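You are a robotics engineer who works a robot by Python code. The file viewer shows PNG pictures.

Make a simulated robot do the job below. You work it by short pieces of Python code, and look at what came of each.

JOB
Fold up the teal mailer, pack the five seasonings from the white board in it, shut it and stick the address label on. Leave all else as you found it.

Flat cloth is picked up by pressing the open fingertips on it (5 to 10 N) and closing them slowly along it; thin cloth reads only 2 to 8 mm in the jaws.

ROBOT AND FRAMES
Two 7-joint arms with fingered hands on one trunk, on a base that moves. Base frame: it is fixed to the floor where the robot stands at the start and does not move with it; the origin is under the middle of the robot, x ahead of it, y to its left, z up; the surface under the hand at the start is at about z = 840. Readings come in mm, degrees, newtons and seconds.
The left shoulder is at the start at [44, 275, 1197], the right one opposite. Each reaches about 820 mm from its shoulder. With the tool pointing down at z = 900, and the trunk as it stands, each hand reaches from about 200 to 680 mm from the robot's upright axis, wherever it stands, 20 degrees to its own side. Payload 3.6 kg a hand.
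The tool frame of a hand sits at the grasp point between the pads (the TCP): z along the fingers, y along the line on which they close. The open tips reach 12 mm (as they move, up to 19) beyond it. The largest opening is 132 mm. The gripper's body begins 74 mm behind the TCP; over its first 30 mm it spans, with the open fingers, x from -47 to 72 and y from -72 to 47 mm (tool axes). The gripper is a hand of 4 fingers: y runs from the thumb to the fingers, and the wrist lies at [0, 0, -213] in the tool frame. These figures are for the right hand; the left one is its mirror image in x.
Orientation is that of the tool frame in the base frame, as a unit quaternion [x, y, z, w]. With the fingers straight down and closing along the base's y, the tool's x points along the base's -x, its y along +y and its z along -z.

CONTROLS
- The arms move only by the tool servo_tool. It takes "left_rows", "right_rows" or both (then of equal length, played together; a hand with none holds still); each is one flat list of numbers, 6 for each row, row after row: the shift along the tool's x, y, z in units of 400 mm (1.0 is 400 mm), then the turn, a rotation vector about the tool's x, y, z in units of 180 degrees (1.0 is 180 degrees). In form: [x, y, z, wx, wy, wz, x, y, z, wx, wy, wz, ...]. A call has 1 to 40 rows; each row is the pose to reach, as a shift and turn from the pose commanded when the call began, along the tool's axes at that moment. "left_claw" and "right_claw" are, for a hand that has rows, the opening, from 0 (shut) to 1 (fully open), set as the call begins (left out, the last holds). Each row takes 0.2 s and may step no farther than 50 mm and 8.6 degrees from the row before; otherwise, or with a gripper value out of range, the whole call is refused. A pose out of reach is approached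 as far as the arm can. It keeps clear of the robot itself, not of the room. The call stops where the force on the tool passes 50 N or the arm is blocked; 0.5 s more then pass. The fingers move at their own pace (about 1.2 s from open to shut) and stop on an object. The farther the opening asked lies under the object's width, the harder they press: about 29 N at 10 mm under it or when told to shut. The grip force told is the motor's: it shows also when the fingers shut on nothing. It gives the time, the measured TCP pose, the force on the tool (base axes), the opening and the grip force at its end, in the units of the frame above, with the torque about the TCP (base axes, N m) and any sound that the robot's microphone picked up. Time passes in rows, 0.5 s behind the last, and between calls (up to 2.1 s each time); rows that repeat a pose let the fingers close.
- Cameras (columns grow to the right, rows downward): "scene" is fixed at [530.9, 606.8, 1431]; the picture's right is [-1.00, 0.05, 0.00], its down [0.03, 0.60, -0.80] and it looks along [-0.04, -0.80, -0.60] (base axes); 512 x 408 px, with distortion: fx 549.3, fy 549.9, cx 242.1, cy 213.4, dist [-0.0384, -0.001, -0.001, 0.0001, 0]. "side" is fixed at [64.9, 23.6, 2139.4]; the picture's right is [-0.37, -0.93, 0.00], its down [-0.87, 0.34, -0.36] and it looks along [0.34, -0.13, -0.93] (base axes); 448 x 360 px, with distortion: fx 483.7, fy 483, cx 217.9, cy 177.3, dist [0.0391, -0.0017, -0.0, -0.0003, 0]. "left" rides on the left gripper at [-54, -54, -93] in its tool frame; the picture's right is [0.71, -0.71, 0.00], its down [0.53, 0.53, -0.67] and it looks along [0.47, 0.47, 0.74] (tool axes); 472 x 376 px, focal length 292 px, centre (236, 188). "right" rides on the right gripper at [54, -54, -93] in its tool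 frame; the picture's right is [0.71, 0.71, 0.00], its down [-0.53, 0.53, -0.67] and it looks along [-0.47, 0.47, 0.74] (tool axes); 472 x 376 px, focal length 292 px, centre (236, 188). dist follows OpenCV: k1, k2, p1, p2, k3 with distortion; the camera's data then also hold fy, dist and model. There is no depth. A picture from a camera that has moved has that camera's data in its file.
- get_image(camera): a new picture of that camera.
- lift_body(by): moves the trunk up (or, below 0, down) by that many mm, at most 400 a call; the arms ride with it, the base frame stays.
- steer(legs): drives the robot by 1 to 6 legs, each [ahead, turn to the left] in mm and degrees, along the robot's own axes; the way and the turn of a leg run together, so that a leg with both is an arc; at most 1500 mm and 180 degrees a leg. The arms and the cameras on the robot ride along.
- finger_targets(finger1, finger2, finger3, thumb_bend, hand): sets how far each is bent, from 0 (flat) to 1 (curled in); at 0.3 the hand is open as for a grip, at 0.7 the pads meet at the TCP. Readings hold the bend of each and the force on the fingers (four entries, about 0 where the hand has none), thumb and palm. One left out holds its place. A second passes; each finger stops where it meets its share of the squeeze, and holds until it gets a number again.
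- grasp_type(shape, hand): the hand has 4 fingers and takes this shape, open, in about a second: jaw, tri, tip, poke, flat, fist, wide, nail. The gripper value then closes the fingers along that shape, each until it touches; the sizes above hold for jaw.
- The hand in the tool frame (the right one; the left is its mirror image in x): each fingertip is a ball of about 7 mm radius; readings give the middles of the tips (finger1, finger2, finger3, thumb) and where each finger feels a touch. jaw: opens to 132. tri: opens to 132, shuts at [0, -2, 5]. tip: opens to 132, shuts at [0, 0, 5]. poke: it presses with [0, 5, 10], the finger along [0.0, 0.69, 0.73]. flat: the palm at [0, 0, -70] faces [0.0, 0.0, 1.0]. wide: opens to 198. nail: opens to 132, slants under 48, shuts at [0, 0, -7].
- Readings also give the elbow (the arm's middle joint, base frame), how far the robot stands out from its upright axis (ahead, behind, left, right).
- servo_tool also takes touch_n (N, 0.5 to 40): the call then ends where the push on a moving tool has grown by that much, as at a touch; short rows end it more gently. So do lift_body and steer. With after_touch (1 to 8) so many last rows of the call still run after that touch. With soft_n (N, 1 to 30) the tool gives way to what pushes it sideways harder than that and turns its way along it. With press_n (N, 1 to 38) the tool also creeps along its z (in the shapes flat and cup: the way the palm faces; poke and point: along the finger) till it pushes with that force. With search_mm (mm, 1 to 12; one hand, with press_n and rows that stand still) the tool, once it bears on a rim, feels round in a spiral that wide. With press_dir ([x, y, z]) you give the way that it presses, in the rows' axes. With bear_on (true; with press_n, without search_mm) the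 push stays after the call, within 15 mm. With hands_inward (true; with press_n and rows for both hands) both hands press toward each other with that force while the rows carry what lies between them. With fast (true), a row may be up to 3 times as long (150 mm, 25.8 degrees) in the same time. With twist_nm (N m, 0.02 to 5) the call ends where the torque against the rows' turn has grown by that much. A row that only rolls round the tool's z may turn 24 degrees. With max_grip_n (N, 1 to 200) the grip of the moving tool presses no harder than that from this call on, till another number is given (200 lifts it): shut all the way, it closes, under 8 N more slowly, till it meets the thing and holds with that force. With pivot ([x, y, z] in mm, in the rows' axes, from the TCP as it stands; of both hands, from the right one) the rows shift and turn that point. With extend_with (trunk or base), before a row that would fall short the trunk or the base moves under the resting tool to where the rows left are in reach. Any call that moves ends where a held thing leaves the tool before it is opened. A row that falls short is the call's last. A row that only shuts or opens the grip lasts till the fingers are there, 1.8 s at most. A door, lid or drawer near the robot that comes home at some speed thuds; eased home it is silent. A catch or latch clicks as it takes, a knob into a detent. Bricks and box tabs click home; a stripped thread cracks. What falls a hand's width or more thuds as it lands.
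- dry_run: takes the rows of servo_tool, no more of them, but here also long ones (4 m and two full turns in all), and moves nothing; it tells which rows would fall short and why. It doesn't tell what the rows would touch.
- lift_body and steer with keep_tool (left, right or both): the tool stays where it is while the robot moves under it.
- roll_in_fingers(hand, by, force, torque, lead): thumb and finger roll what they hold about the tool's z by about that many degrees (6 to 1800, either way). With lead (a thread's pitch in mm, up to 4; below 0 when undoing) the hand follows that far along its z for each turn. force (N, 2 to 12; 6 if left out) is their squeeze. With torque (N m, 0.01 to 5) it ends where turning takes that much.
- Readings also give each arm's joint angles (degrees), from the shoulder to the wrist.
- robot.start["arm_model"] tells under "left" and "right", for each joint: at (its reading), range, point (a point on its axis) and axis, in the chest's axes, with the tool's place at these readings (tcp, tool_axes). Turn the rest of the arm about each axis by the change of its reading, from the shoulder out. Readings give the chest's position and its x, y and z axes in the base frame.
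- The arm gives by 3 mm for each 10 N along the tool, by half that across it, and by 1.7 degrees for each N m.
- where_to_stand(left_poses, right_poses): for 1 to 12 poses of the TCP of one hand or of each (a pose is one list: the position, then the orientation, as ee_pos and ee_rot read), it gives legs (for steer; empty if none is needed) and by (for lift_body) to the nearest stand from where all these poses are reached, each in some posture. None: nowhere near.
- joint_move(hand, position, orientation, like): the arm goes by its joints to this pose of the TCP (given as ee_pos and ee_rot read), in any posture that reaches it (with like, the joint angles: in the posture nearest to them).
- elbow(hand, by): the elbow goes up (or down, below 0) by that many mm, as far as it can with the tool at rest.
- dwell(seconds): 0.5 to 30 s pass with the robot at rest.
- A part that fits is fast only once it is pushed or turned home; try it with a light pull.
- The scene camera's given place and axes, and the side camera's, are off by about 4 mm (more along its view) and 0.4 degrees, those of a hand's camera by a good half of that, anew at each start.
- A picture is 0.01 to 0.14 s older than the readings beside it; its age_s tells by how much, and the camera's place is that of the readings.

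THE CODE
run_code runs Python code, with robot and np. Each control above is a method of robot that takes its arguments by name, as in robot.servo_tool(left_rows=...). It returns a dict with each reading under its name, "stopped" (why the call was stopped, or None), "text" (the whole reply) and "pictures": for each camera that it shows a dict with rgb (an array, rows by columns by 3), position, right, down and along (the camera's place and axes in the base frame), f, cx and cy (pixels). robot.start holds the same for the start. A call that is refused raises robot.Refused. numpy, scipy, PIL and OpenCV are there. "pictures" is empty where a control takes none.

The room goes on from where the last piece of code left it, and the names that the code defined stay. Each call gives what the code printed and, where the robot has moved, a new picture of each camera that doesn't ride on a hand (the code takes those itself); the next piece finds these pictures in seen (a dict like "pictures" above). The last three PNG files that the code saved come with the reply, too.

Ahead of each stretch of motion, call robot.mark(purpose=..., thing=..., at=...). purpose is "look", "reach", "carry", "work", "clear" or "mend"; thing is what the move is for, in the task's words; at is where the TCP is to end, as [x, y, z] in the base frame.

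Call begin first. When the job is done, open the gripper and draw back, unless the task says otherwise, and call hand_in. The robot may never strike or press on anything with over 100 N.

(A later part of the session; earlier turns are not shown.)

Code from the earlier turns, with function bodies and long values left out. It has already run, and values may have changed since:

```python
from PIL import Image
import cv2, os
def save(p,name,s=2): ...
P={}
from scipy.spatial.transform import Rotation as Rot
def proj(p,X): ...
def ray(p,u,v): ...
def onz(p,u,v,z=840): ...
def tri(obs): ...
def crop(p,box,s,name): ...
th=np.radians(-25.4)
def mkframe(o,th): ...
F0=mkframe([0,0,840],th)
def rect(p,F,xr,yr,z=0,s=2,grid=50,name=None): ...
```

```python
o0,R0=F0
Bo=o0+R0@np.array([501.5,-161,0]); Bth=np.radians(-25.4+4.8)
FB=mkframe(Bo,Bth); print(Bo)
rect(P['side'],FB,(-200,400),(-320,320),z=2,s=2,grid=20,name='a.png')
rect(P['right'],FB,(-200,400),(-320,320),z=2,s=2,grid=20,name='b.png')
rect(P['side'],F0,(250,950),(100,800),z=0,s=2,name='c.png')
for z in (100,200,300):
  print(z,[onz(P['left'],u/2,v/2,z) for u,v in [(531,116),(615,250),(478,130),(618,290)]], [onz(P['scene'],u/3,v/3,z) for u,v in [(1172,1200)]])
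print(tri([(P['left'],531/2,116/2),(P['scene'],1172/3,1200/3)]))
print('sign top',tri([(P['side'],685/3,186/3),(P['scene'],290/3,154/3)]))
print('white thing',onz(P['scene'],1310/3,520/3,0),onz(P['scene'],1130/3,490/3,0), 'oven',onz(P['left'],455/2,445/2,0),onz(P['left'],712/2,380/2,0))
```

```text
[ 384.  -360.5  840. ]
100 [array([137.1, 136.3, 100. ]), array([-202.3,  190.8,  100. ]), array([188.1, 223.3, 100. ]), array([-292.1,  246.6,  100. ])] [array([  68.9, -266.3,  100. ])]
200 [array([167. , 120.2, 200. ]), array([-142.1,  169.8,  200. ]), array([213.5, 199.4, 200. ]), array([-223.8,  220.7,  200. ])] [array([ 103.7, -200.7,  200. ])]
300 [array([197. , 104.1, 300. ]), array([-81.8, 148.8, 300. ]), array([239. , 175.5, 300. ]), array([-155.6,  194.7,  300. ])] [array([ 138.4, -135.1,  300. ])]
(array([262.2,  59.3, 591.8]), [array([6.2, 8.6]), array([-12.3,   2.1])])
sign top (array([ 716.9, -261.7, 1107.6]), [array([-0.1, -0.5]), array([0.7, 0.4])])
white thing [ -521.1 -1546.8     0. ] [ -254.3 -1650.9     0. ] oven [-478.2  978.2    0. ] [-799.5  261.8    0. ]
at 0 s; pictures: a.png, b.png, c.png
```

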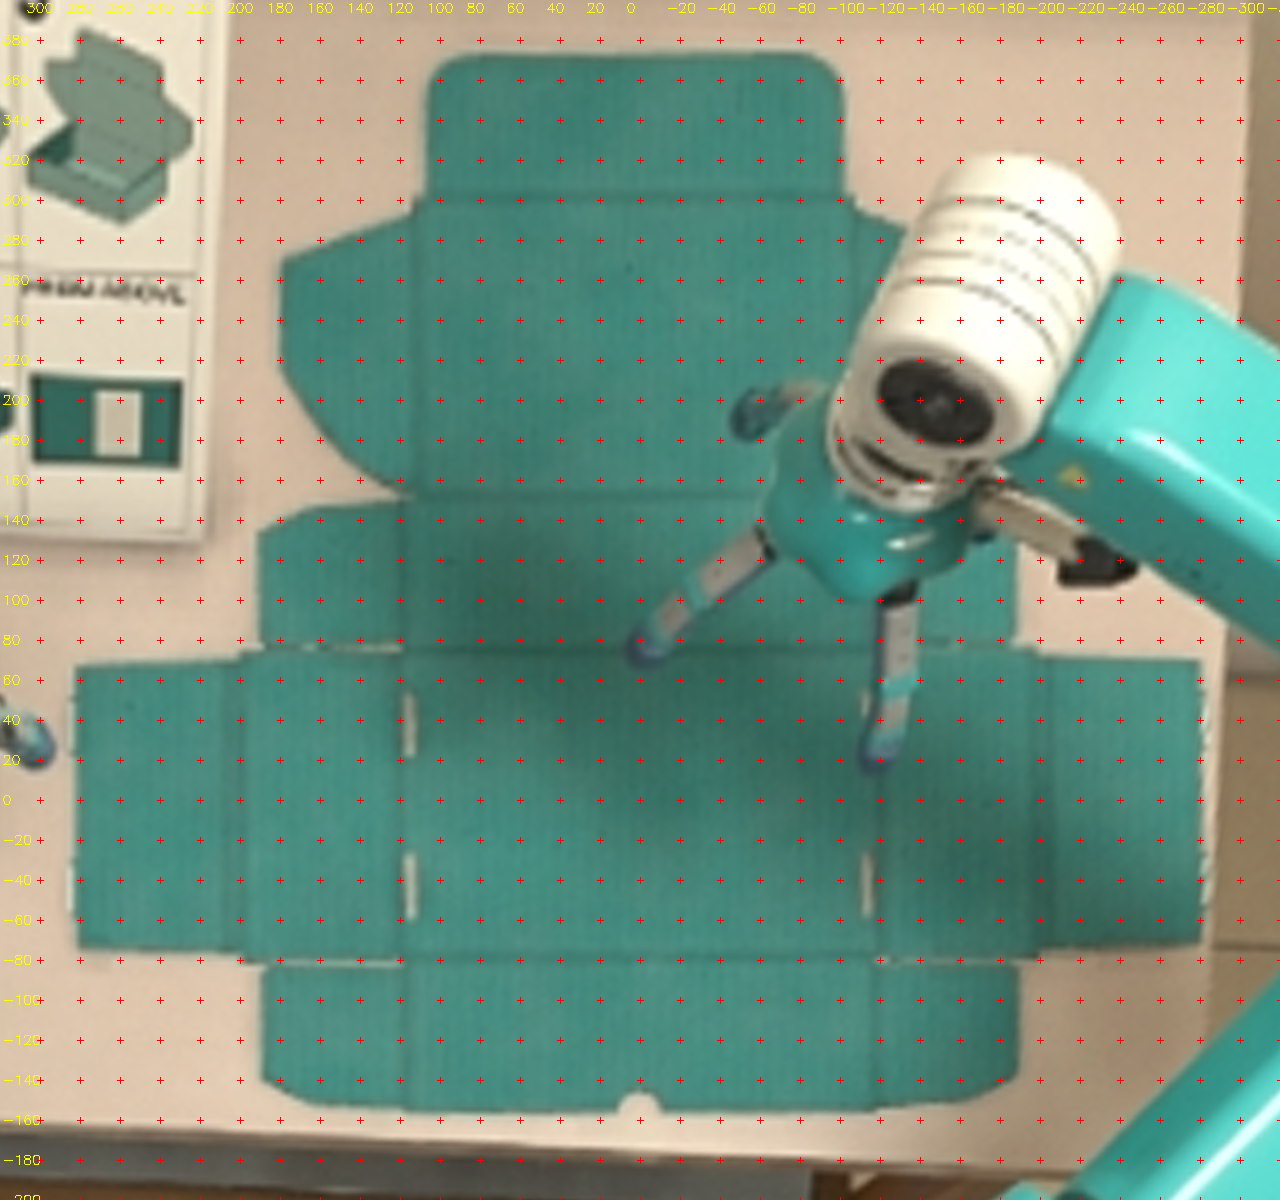

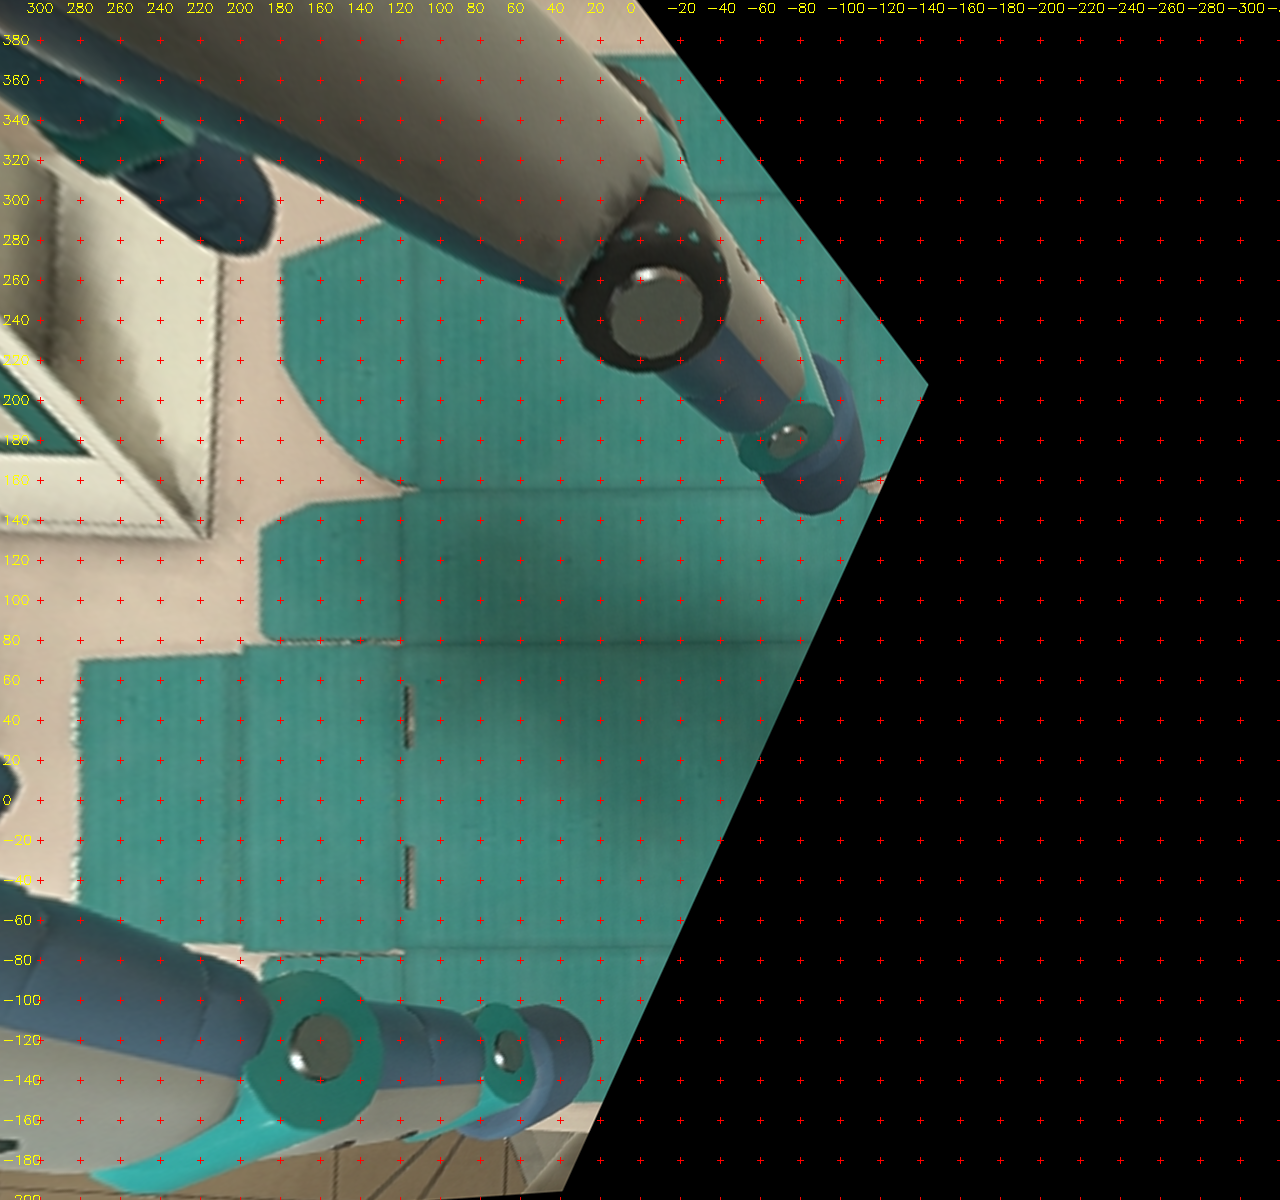

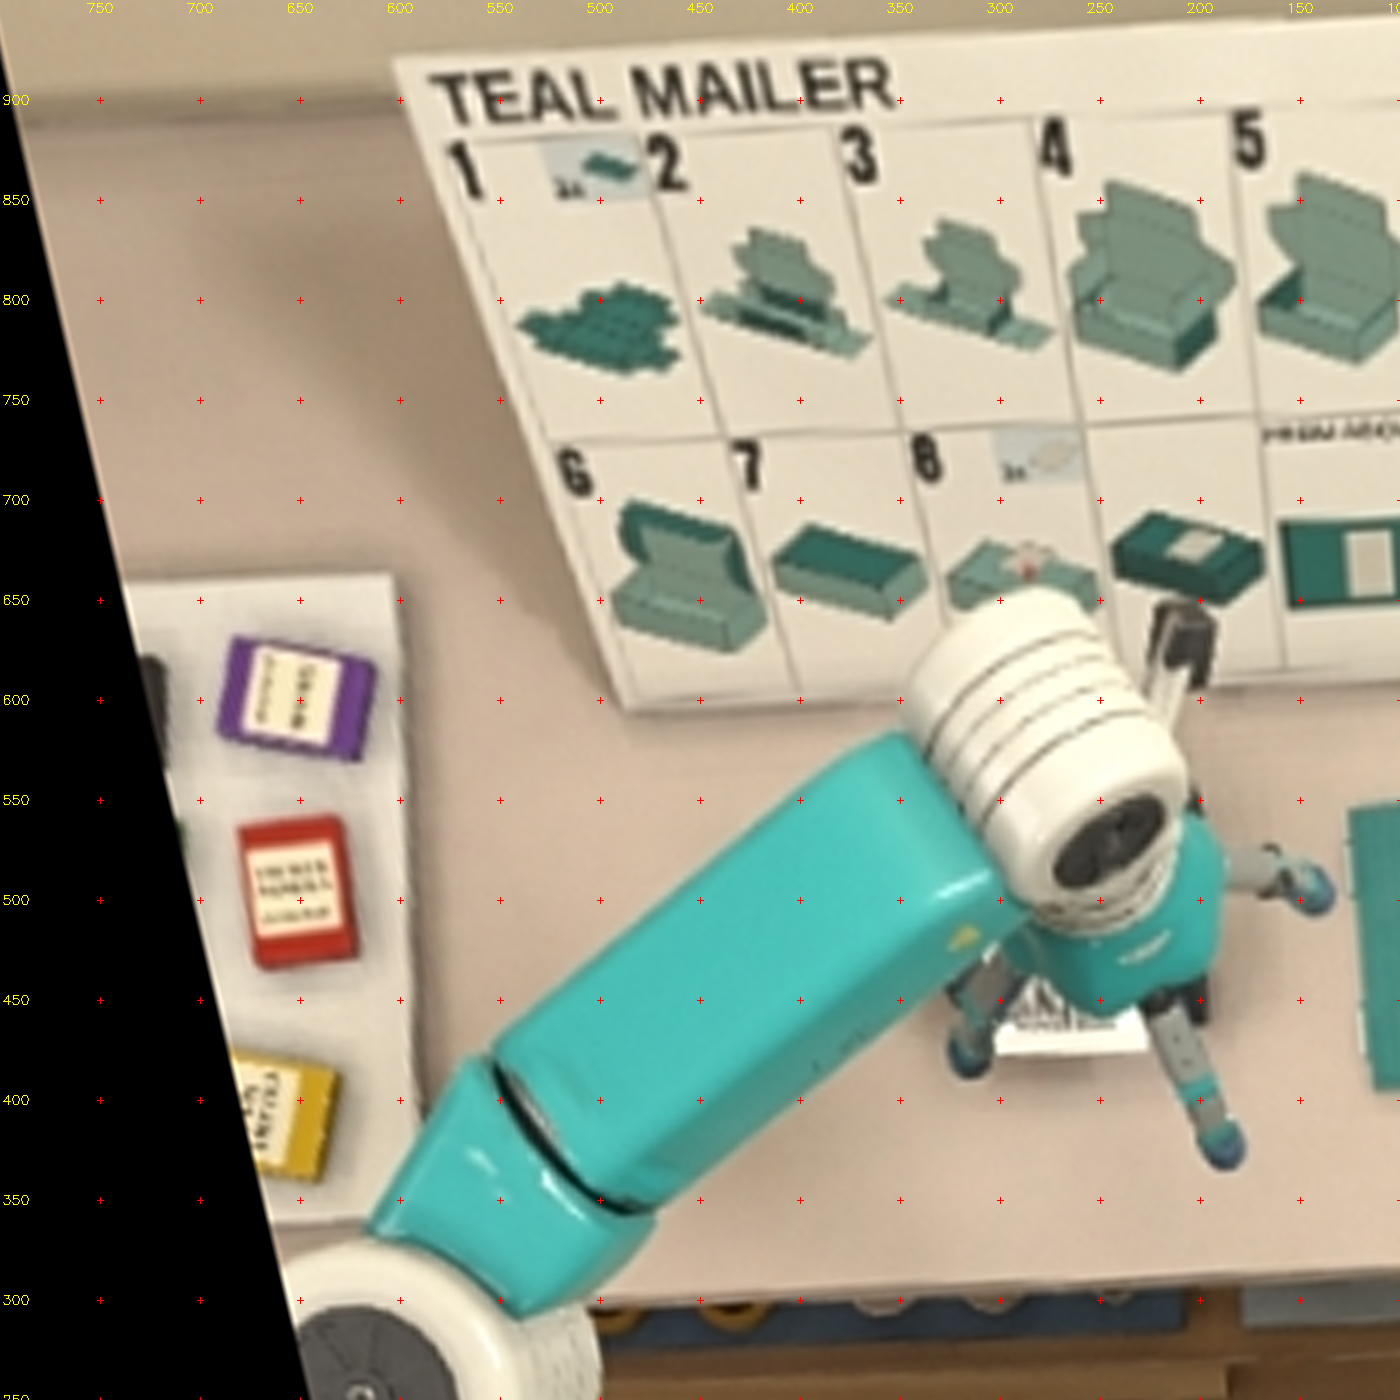

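```python
S=dict(robot.start)
def pose(h,r=None):
    r=r or S
    return np.array(r[h+'_ee_pos'],float),Rot.from_quat(r[h+'_ee_rot']).as_matrix()
def fingerview(p,h,name,plane='x',off=8,s=6,r=None):
    t,R=pose(h,r)
    a=np.arange(-130,60,1/s); z=np.arange(-110,40,1/s); A,Z=np.meshgrid(a,z)
    sg=1 if h=='right' else -1
    L=np.stack([np.full_like(A,off*sg),A,Z],-1) if plane=='x' else np.stack([-A*sg,np.full_like(A,-off),Z],-1)
    uv=proj(p,L@R.T+t).astype(np.float32)
    im=np.ascontiguousarray(cv2.remap(np.asarray(p['rgb']).astype(np.uint8),uv[...,0],uv[...,1],cv2.INTER_CUBIC))
    for y in range(-120,60,10):
        for zz in range(-100,40,10):
            cv2.drawMarker(im,(int((y+130)*s),int((zz+110)*s)),(255,0,0),0,7,1)
        cv2.putText(im,str(y),(int((y+130)*s)-14,12),0,0.45,(255,255,0),1)
    for zz in range(-100,40,10): cv2.putText(im,str(zz),(2,int((zz+110)*s)+4),0,0.45,(255,255,0),1)
    Image.fromarray(im).save(name)
fingerview(P['right'],'right','a.png',off=8)
fingerview(P['right'],'right','b.png',off=0)
crop(P['scene'],(230,0,400,165),7,'c.png')
```

```text
at 0 s; pictures: a.png, b.png, c.png
```

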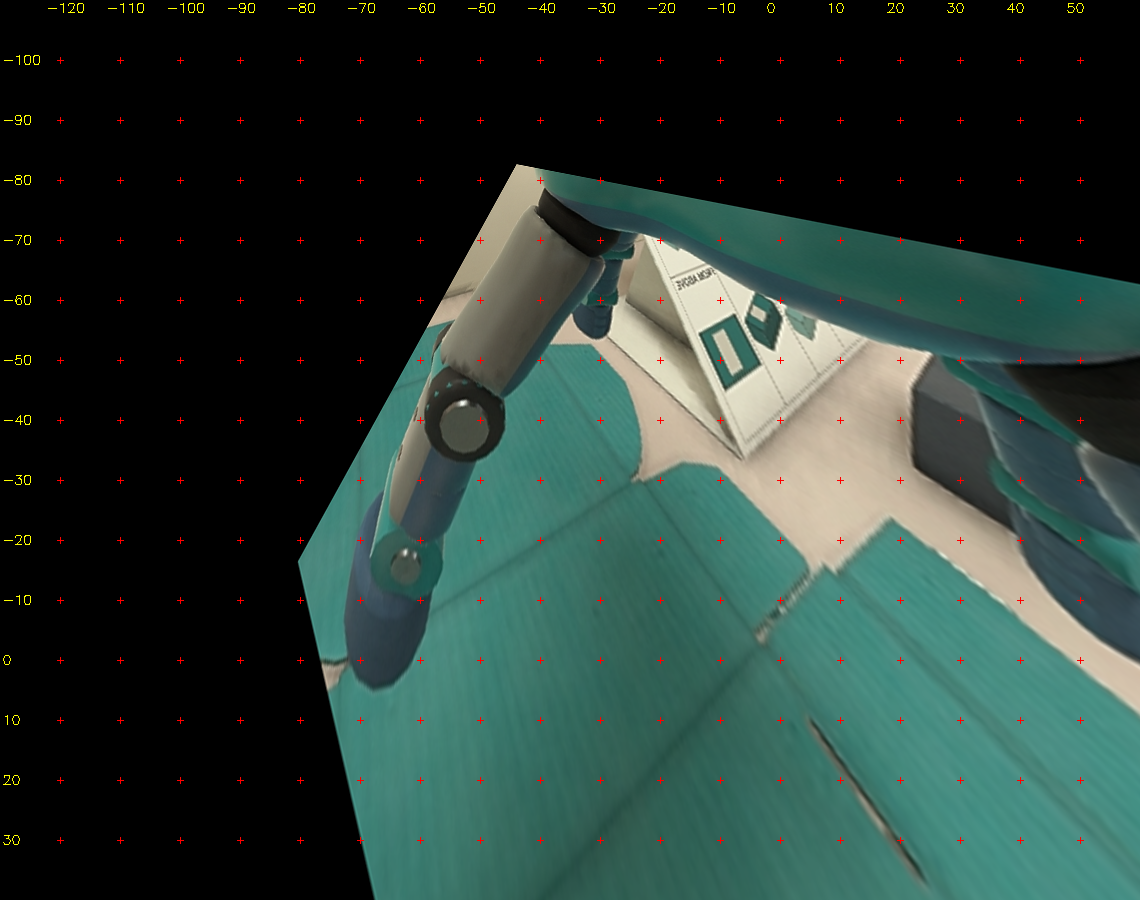

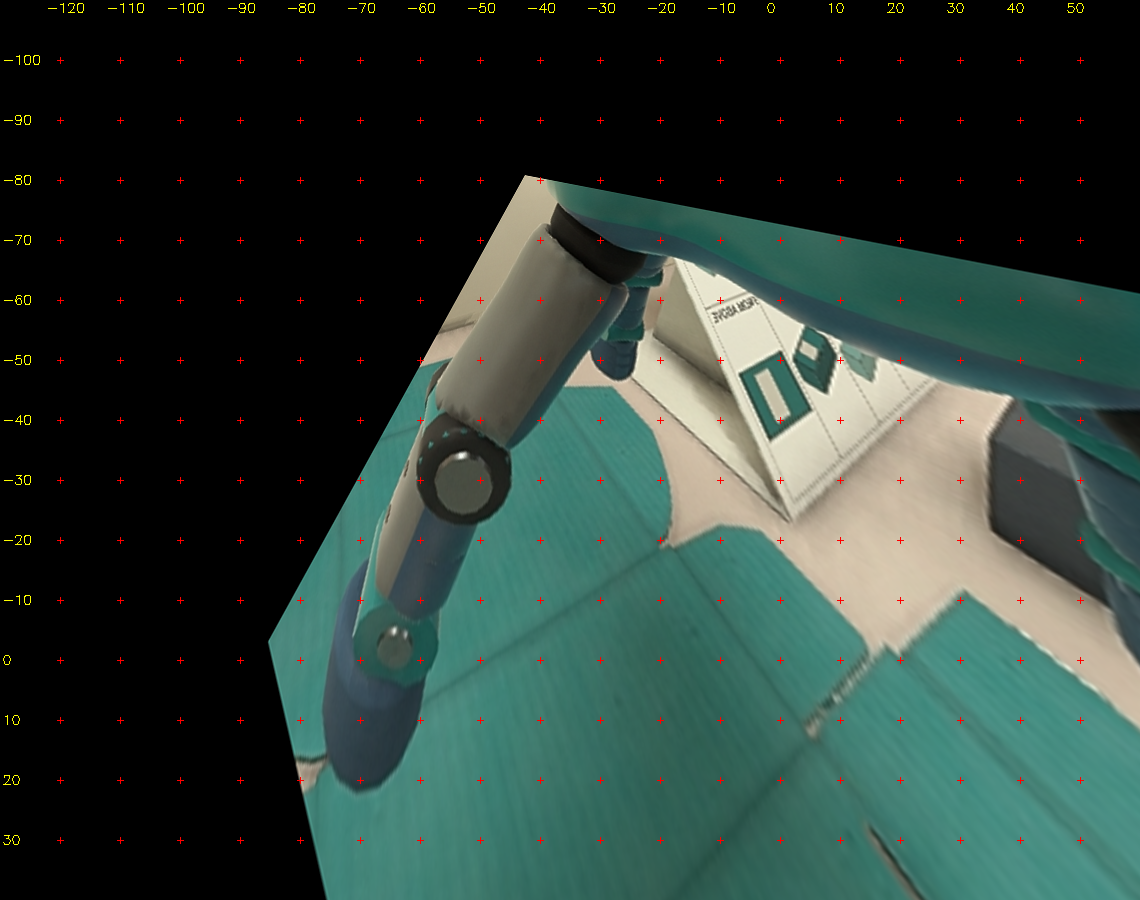

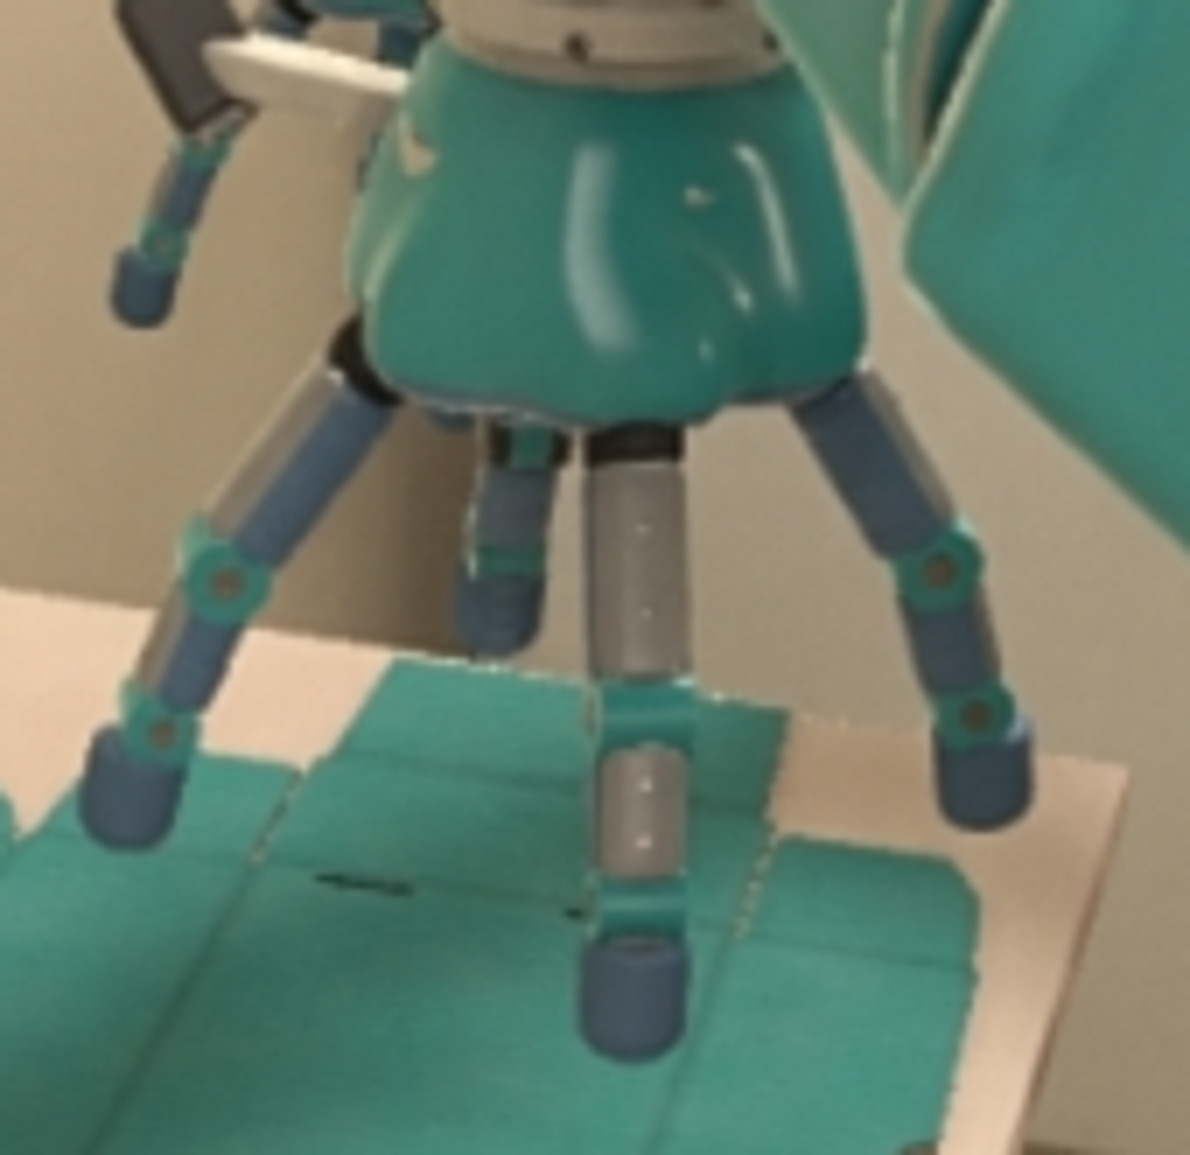

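```python
def toF(F,X): return (np.asarray(X,float)-F[0])@F[1]
def fromF(F,X): return np.asarray(X,float)@F[1].T+F[0]
crop(P['side'],(120,240,420,360),4,'a.png')
print('leg foot',toF(F0,onz(P['side'],1000/3,870/3,0)), toF(F0,onz(P['scene'],968/3,1130/3,0)))
for z in (50,150,250):
    print(z,'base',[onz(P['side'],u/3,v/3,z) for u,v in [(470,1018),(770,900),(545,990)]],'stretcher',toF(F0,onz(P['side'],600/3,853/3,z)))
# dispenser
for n,uv in dict(bl=(468,918),br=(675,983)).items(): print(n,toF(FB,onz(P['scene'],uv[0]/3,uv[1]/3,840)))
for z in (905,910,915,920,925):
  print(z,[toF(FB,onz(P['scene'],u/3,v/3,z)) for u,v in [(455,815),(672,872),(567,666),(770,715)]])
print('label',tri([(P['scene'],760/3,860/3),(P['left'],246/2,72/2),(P['side'],413/3,643/3)]))
print('label',tri([(P['scene'],813/3,753/3),(P['left'],389/2,6/2),(P['side'],492/3,648/3)]))
print('sign corner',toF(FB,[716.9,-261.7,1107.6]))
```

```text
leg foot [ 383.9 -429.6 -840. ] [ 385.5 -290.  -840. ]
50 base [array([247.3, 220.2,  50. ]), array([ 240.6, -221.1,   50. ]), array([243.7, 113.1,  50. ])] stretcher [ 360.9  146.5 -790. ]
150 base [array([238.6, 210.8, 150. ]), array([ 232.2, -209.4,  150. ]), array([235.1, 108.8, 150. ])] stretcher [ 345.9  141.9 -690. ]
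250 base [array([229.9, 201.4, 250. ]), array([ 223.8, -197.7,  250. ]), array([226.6, 104.5, 250. ])] stretcher [ 331.   137.2 -590. ]
bl [ 84.5 464.1   0. ]
br [-25.  472.6   0. ]
905 [array([ 85.8, 460.7,  65. ]), array([-22.4, 465.3,  65. ]), array([ 78.1, 340.6,  65. ]), array([-33.4, 347. ,  65. ])]
910 [array([ 83.1, 465.5,  70. ]), array([-24.1, 469.9,  70. ]), array([ 75.4, 346.5,  70. ]), array([-35. , 352.8,  70. ])]
915 [array([ 80.3, 470.2,  75. ]), array([-25.8, 474.6,  75. ]), array([ 72.7, 352.3,  75. ]), array([-36.6, 358.6,  75. ])]
920 [array([ 77.6, 474.9,  80. ]), array([-27.5, 479.3,  80. ]), array([ 70.1, 358.2,  80. ]), array([-38.2, 364.4,  80. ])]
925 [array([ 74.8, 479.6,  85. ]), array([-29.2, 484. ,  85. ]), array([ 67.4, 364. ,  85. ]), array([-39.8, 370.2,  85. ])]
label (array([489.1,  86.7, 914.2]), [array([-1.,  0.]), array([5.5, 1.8]), array([-1.2, -0.9])])
label (array([458.7,  19.9, 915.1]), [array([-0.6,  1.1]), array([2.6, 4.4]), array([ 0.3, -1.4])])
sign corner [276.9 209.7 267.6]
at 0 s; pictures: a.png
```

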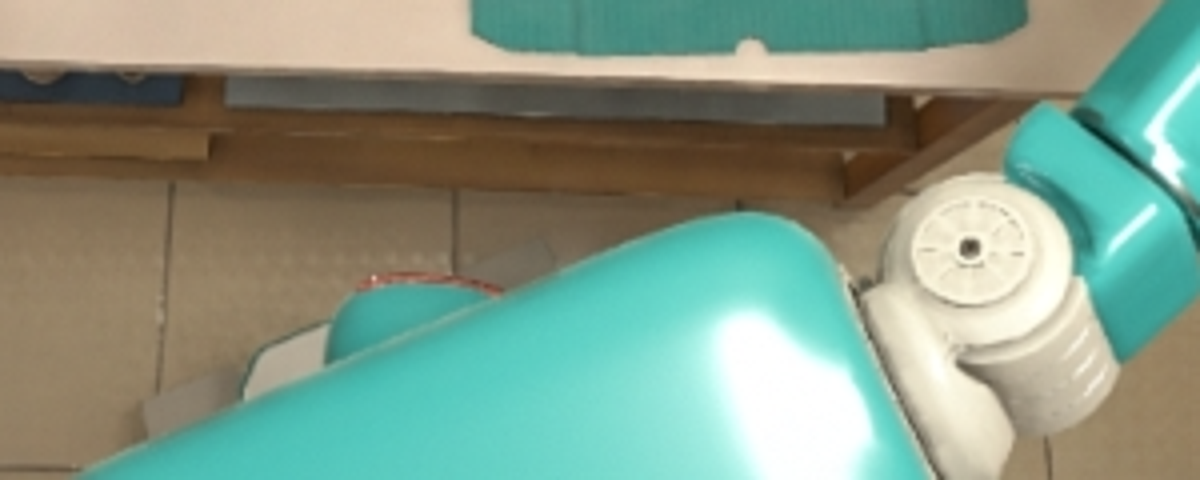

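```python
from scipy.spatial.transform import Slerp
def upd(r):
    global S
    for k,v in r.items():
        if k not in('pictures',): S[k]=v
    return r
def ori(yaw,tilt=0,tdir=0,F=None):
    """tool z down, tool y heading yaw (box frame); the wrist leans by tilt toward heading tdir"""
    F=F or FB
    a=np.radians(yaw); y=np.array([np.cos(a),np.sin(a),0]); z=np.array([0,0,-1.]); R=np.stack([np.cross(y,z),y,z],1)
    d=np.radians(tdir); ax=np.array([-np.sin(d),np.cos(d),0])
    return F[1]@Rot.from_rotvec(ax*np.radians(tilt)).as_matrix()@R
def W(p,yaw,tilt=0,tdir=0,tip=(0,0,0),F=None):
    """pose whose tool point `tip` lies at p (box frame)"""
    F=F or FB; R=ori(yaw,tilt,tdir,F); return fromF(F,p)-R@np.array(tip,float),R
CMD={h:pose(h) for h in('left','right')}
def sync(h):
    CMD[h]=pose(h)
def plan(start,wps,step=40,astep=7.5):
    """wps: list of (pose[,step]) -> list of poses"""
    out=[];p0,R0_=start
    for w in wps:
        st=step
        if len(w)==3: st=w[2]
        p1,R1=w[0],w[1]
        rv=Rot.from_matrix(R0_.T@R1).as_rotvec(); ang=np.degrees(np.linalg.norm(rv))
        n=max(1,int(np.ceil(max(np.linalg.norm(p1-p0)/st,ang/astep)-1e-6)))
        for i in range(1,n+1): out.append((p0+(p1-p0)*i/n,R0_@Rot.from_rotvec(rv*i/n).as_matrix()))
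        p0,R0_=p1,R1
    return out
def torows(start,ps):
    p0,R=start; rows=[]
    for p,Rr in ps: rows+=list(R.T@(p-p0)/400)+list(Rot.from_matrix(R.T@Rr).as_rotvec()/np.pi)
    return [float(x) for x in rows]
def stretch(start,ps,n):
    if len(ps)==n: return ps
    al=[start]+ps; t=np.arange(len(al)); u=np.linspace(0,len(ps),n+1)[1:]
    sl=Slerp(t,Rot.from_matrix([a[1] for a in al])); PP=np.array([a[0] for a in al])
    return [(np.array([np.interp(x,t,PP[:,k]) for k in range(3)]),sl(x).as_matrix()) for x in u]
def tips(h,F=None):
    p,R=pose(h); return toF(F or FB,np.array(S[h+'_fingertips'])@R.T+p)
def rep(hs=('left','right')):
    print('t',S['time'],'stopped',S['stopped'])
    for h in hs:
        p,R=pose(h)
        print(h,'tcpB',toF(FB,p),'F_B',np.array(S[h+'_contact_force'])@FB[1],'w',S[h+'_grip_width'],'ff',S[h+'_finger forces'],'err',toF(FB,p)-toF(FB,CMD[h][0]))
        print('   tips',tips(h).tolist().__class__([list(np.round(t,1).tolist()) for t in tips(h)]),'q',S[h+'_joint angles'])
    for l in S['text'].split('\n'):
        if any(k in l.lower() for k in('sound','click','thud','short','touch')): print('  >>',l)
def go(left=None,right=None,step=40,dry=False,show=True,**kw):
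    ps={}
    for h,w in(('left',left),('right',right)):
        if w is not None: ps[h]=plan(CMD[h],w,step)
    n=max(len(v) for v in ps.values())
    for h in ps: ps[h]=stretch(CMD[h],ps[h],n)
    if dry:
        r=robot.dry_run(**{h+'_rows':torows(CMD[h],ps[h]) for h in ps}); print(n,'rows',r['text']); return r
    nch=int(np.ceil(n/40)); ch=int(np.ceil(n/nch))
    for i in range(0,n,ch):
        r=upd(robot.servo_tool(**{h+'_rows':torows(CMD[h],ps[h][i:i+ch]) for h in ps},**kw))
        for h in ps:
            tgt=ps[h][i:i+ch][-1]
            if r['stopped'] or 'press_n' in kw or 'soft_n' in kw or np.linalg.norm(pose(h)[0]-tgt[0])>8:
                p,R=pose(h); f=R.T@np.array(S[h+'_contact_force']); CMD[h]=(p-R@(f*[.15,.15,.3]),R)
            else: CMD[h]=tgt
        if r['stopped']: break
    if show: rep(ps.keys())
    return r
def pic(c):
    P[c]=robot.get_image(camera=c)['pictures'][c]; return P[c]
def mark(purpose,thing,p): robot.mark(purpose=purpose,thing=thing,at=[float(x) for x in p])
tg=fromF(FB,[-465,0,0])[:2]-np.array(S['robot x, y, heading'][:2])
h1=50.2; h2=-20.6
A=np.array([[-np.cos(np.radians(h1)),np.cos(np.radians((h1+h2)/2))],[-np.sin(np.radians(h1)),np.sin(np.radians((h1+h2)/2))]])
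b,c=np.linalg.solve(A,tg); hh=np.radians(h1-h2)/2; legs=[[0,50],[-float(b),0],[float(c*hh/np.sin(hh)),h2-h1]]
print(legs)
mark('reach','teal mailer',fromF(FB,[20,55,230]))
r=upd(robot.steer(legs=legs)); print(r['text'])
for h in CMD: sync(h)
print(toF(FB,S['robot x, y, heading'][:2]+[840])); rep()
```

```text
[[0, 50], [-303.82145222224636, 0], [156.07207528920716, -70.80000000000001]]
time: 8.1
left_ee_pos: [350.4, -309.9, 1128.0]
left_ee_rot: [0.184, 0.983, 0.0, -0.001]
left_contact_force: [-0.4, -0.1, 0.2]
left_wrist_torque: [0.0, 0.01, -0.02]
left_grip_width: 131.9
left_gripper_force: 0.1
left_shape: jaw
left_bend: [0.3, 0.3, 0.3, 0.3]
left_finger forces: [0.0, 0.0, 0.0, 0.0, 0.0, 0.0]
left_fingertips: [[-72.9, 0.8, 5.5], [0.7, 73.0, 5.0], [73.3, -0.5, 4.8], [-0.1, -73.5, 5.3]]
left_joint angles: [103.9, 28.1, -65.4, 85.0, -75.4, 100.6, -8.9]
left_elbow: [382.1, -27.6, 1282.8]
right_ee_pos: [176.5, -674.9, 1070.8]
right_ee_rot: [0.185, 0.983, 0.0, 0.0]
right_contact_force: [-0.2, 0.4, -1.1]
right_wrist_torque: [0.01, -0.02, -0.01]
right_grip_width: 132.2
right_gripper_force: 0.1
right_shape: jaw
right_bend: [0.3, 0.3, 0.3, 0.3]
right_finger forces: [0.1, 0.1, 0.0, 0.0, 0.0, 0.0]
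right_fingertips: [[71.8, -0.5, 5.0], [0.2, 72.0, 5.1], [-71.8, -0.8, 4.6], [-0.3, -73.1, 4.9]]
right_joint angles: [59.8, 87.1, -40.1, 113.2, -78.3, 101.2, 132.6]
right_elbow: [-98.3, -748.3, 1224.8]
trunk travel left (down, up): [-450.0, 226.0]
robot x, y, heading: [-35.1, -164.2, -21.7]
stands out: [499.0, 255.0, 355.0, 633.0]
chest position: [-37.3, -166.0, 1171.7]
chest axes: [[0.9312, -0.3639, -0.0215], [0.364, 0.9314, 0.0003], [0.0199, -0.008, 0.9998]]
[-461.4   36.3    0. ]
t 8.1 stopped None
left tcpB [-49.2  35.6 288. ] F_B [-0.3 -0.2  0.2] w 131.9 ff [0.0, 0.0, 0.0, 0.0, 0.0, 0.0] err [0. 0. 0.]
   tips [[23.7, 35.6, 282.4], [-49.2, 108.6, 283.0], [-122.5, 35.9, 283.3], [-49.9, -37.9, 282.7]] q [103.9, 28.1, -65.4, 85.0, -75.4, 100.6, -8.9]
right tcpB [ -83.6 -367.2  230.8] F_B [-0.3  0.3 -1.1] w 132.2 ff [0.1, 0.1, 0.0, 0.0, 0.0, 0.0] err [0. 0. 0.]
   tips [[-155.4, -366.8, 225.8], [-82.9, -295.2, 225.7], [-11.8, -368.9, 226.2], [-84.2, -440.3, 225.9]] q [59.8, 87.1, -40.1, 113.2, -78.3, 101.2, 132.6]
at 8 s; pictures: scene, side
```

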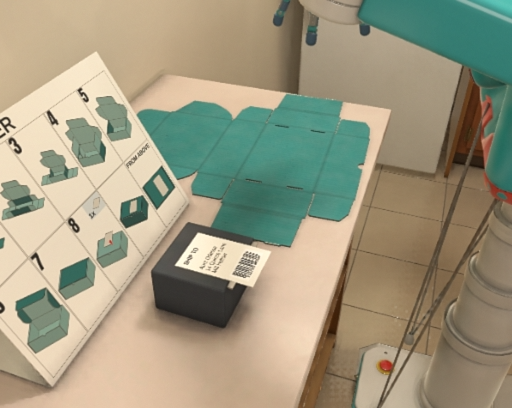

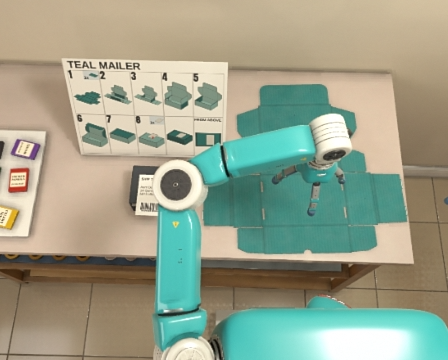

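```python
mark('reach','front wall of the mailer',fromF(FB,[-168,-60,10]))
r=upd(robot.grasp_type(shape='nail',hand='right'))
print(S['right_fingertips'],S['right_bend'],S['right_grip_width'])
pic('right');pic('left')
rect(P['right'],FB,(-200,400),(-320,320),z=2,s=2,grid=20,name='a.png')
rect(P['left'],FB,(-200,400),(-320,320),z=2,s=2,grid=20,name='b.png')
save(P['right'],'c.png')
```

```text
[[94.3, 0.9, -7.8], [0.2, 72.0, 5.1], [-94.1, 0.3, -7.9], [-0.3, -73.1, 4.9]] [0.07, 0.3, 0.07, 0.25] 132.3
at 9 s; pictures: scene, side, a.png, b.png, c.png
```

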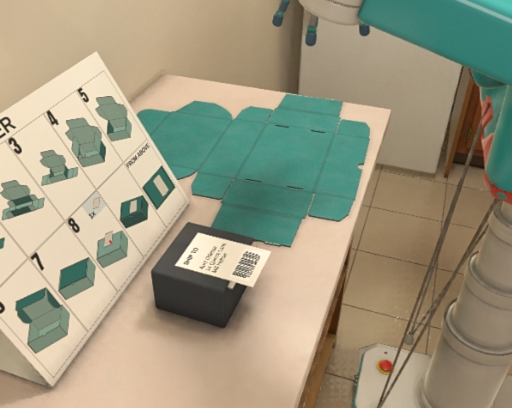

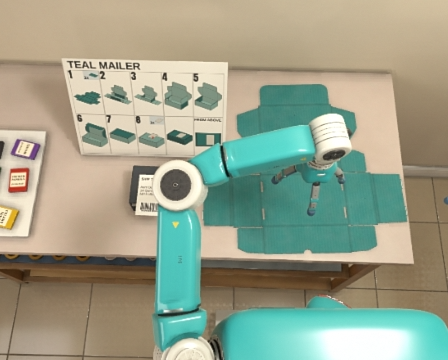

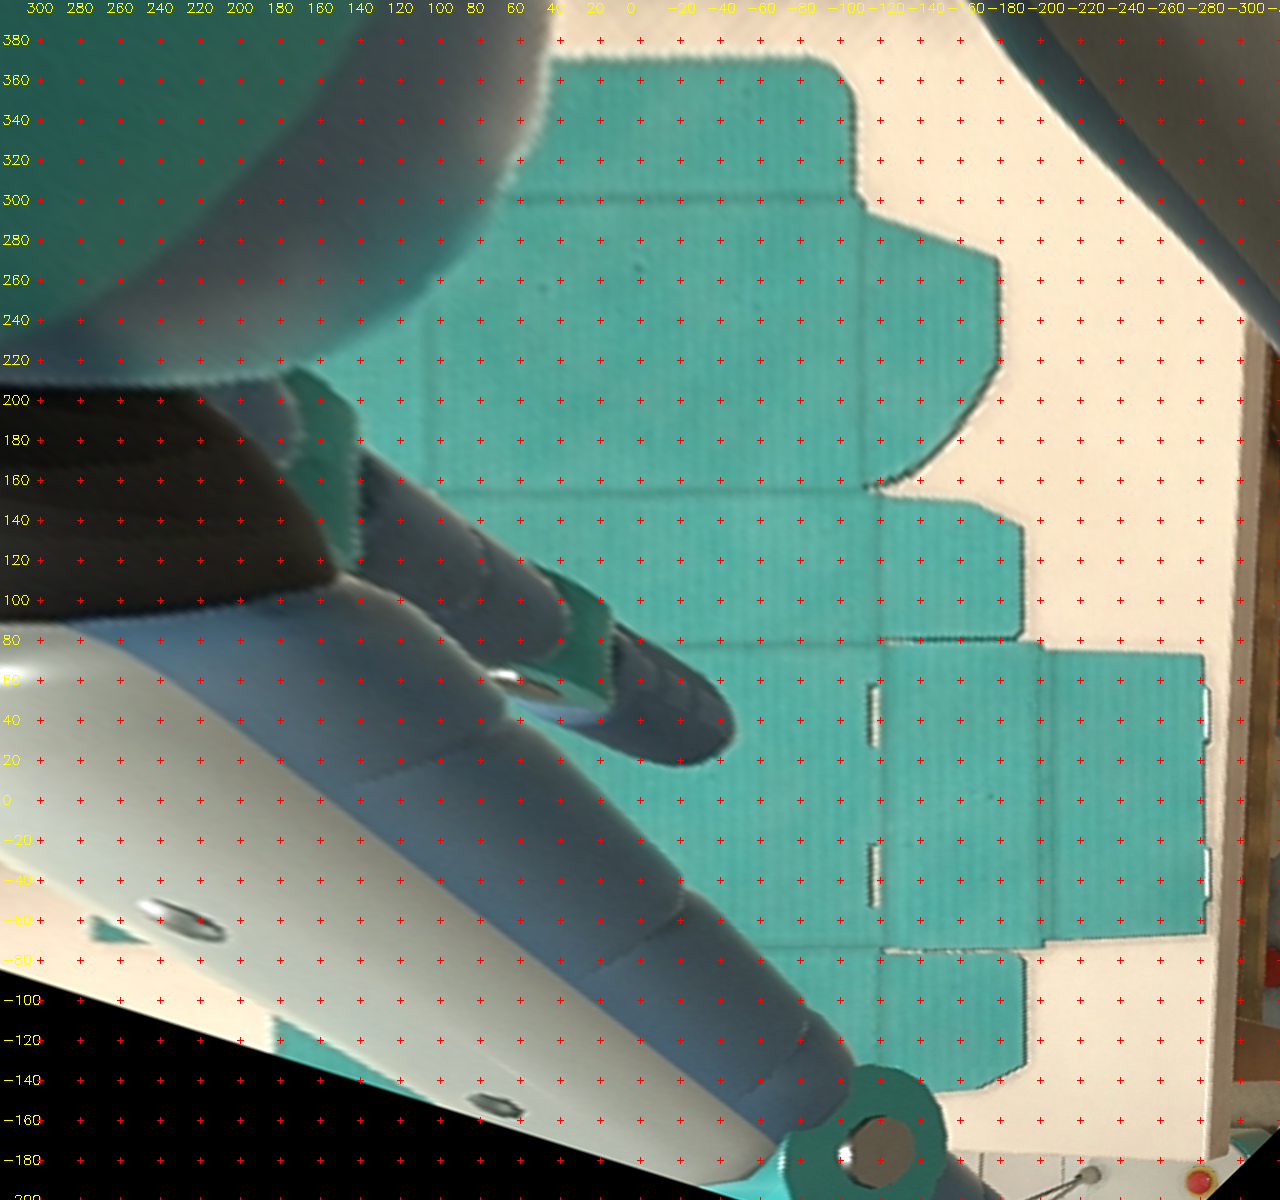

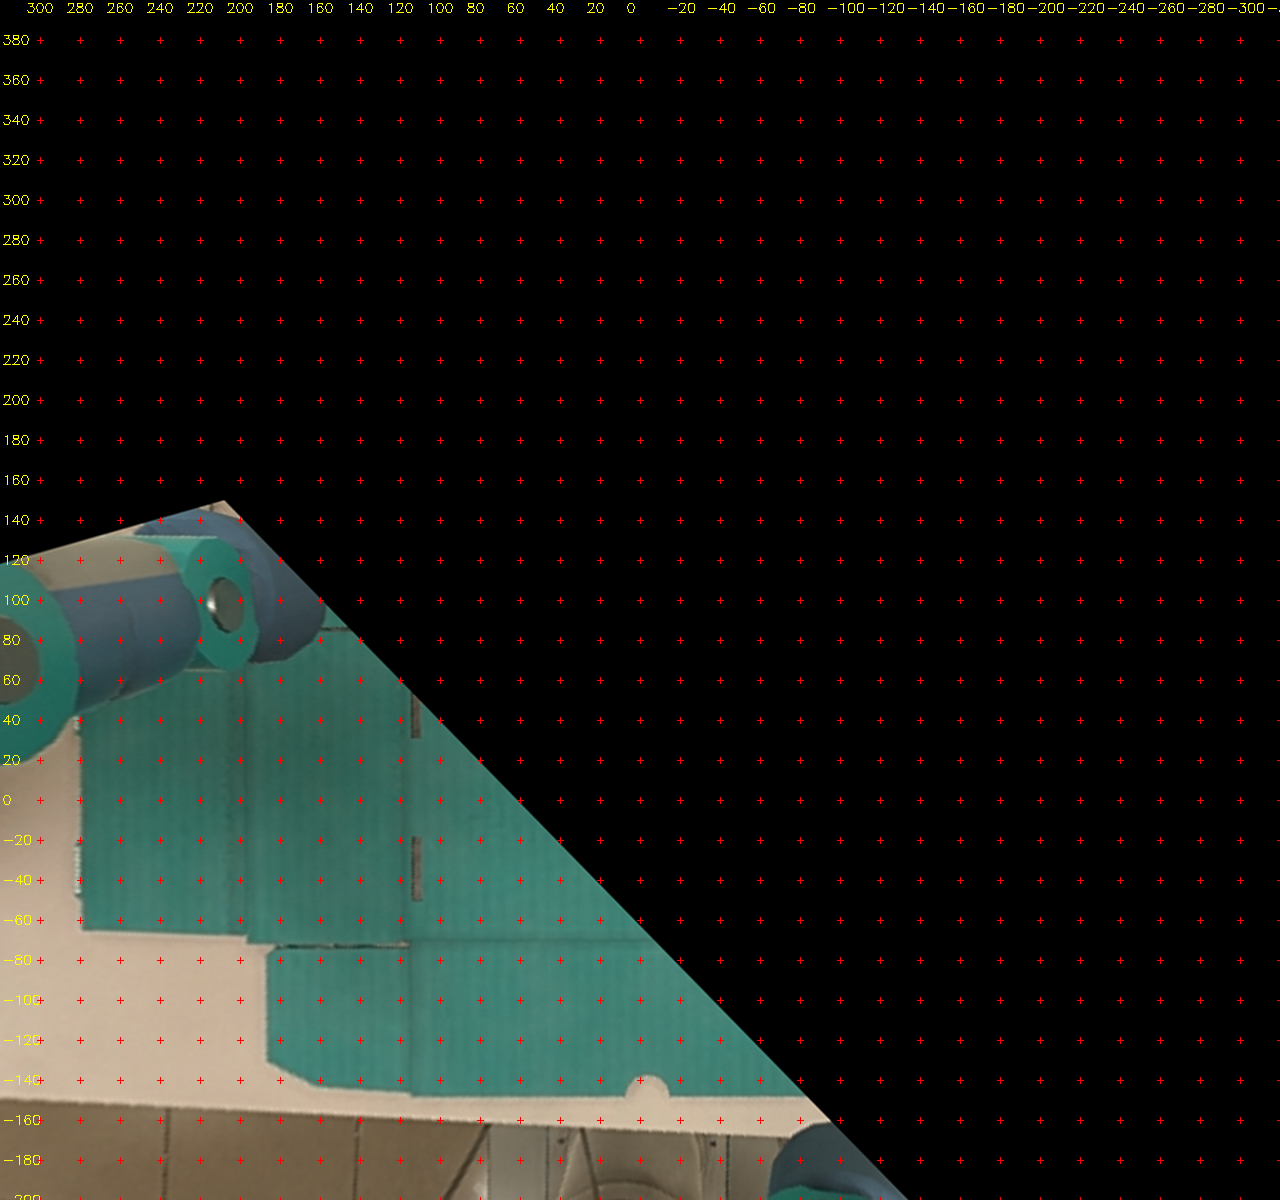

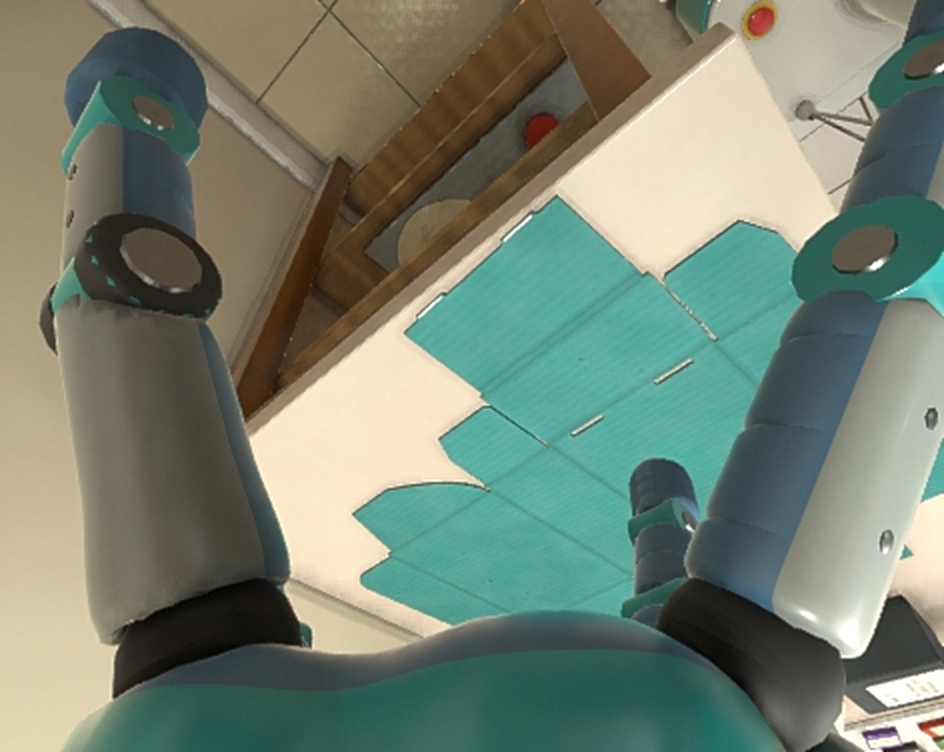

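```python
FB=mkframe(fromF(FB,[3,-1,0]),Bth)
L1=W([25,65,32],180); R1=W([-140,-50,35],180,15,180)
Lm=W([10,70,140],140); Rm=W([-130,-160,130],140,8,180)
go(left=[Lm,L1],right=[Rm,R1],dry=True)
mark('reach','front wall of the mailer',R1[0])
r=go(left=[Lm,L1],right=[Rm,R1],step=35,left_claw=0.35,right_claw=0.22)
print(S['right_fingertips'],S['right_bend'],S['left_fingertips'])
pic('right');pic('left');save(P['right'],'a.png');save(P['left'],'b.png');fingerview(P['right'],'right','c.png',off=0)
```

```text
13 rows every row is in reach
left fingertips at the last pose, as now bent (base frame): [[459.0, -242.0, 869.0], [364.0, -284.0, 869.0], [407.0, -378.0, 869.0], [501.0, -336.0, 869.0]]
right fingertips at the last pose, as now bent (base frame): [[202.0, -447.0, 884.0], [173.0, -336.0, 853.0], [268.0, -272.0, 884.0], [304.0, -386.0, 890.0]]
t 12.9 stopped None
left tcpB [26.4 64.4 33.9] F_B [-0.1  0.5  0.4] w 46.8 ff [0.0, 0.0, 0.1, 0.1, 0.0, 0.1] err [ 1.4 -0.6  1.9]
   tips [[27.1, 93.5, 29.6], [-2.2, 64.9, 28.9], [26.5, 35.8, 28.4], [56.7, 64.6, 29.4]] q [83.0, 21.5, -82.5, 71.9, -93.3, 78.4, 67.2]
right tcpB [-140.5  -49.5   35.4] F_B [ 0.   0.5 -0.3] w 29.3 ff [0.1, 0.1, 0.0, 0.0, 0.0, 0.1] err [-0.5  0.5  0.4]
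   tips [[-144.0, -145.7, 44.7], [-161.9, -48.9, 37.2], [-142.1, 46.6, 45.1], [-120.9, -49.4, 46.0]] q [66.1, 32.5, -76.7, 126.9, -125.7, 96.1, 103.9]
[[96.3, 0.4, -9.6], [-0.4, 20.2, -7.2], [-96.0, -0.4, -10.0], [-0.2, -21.7, -5.2]] [0.06, 0.66, 0.06, 0.55] [[-29.0, -0.6, 4.5], [-0.3, 28.6, 5.0], [28.7, -0.2, 5.3], [-0.2, -30.3, 4.5]]
at 13 s; pictures: scene, side, a.png, b.png, c.png
```

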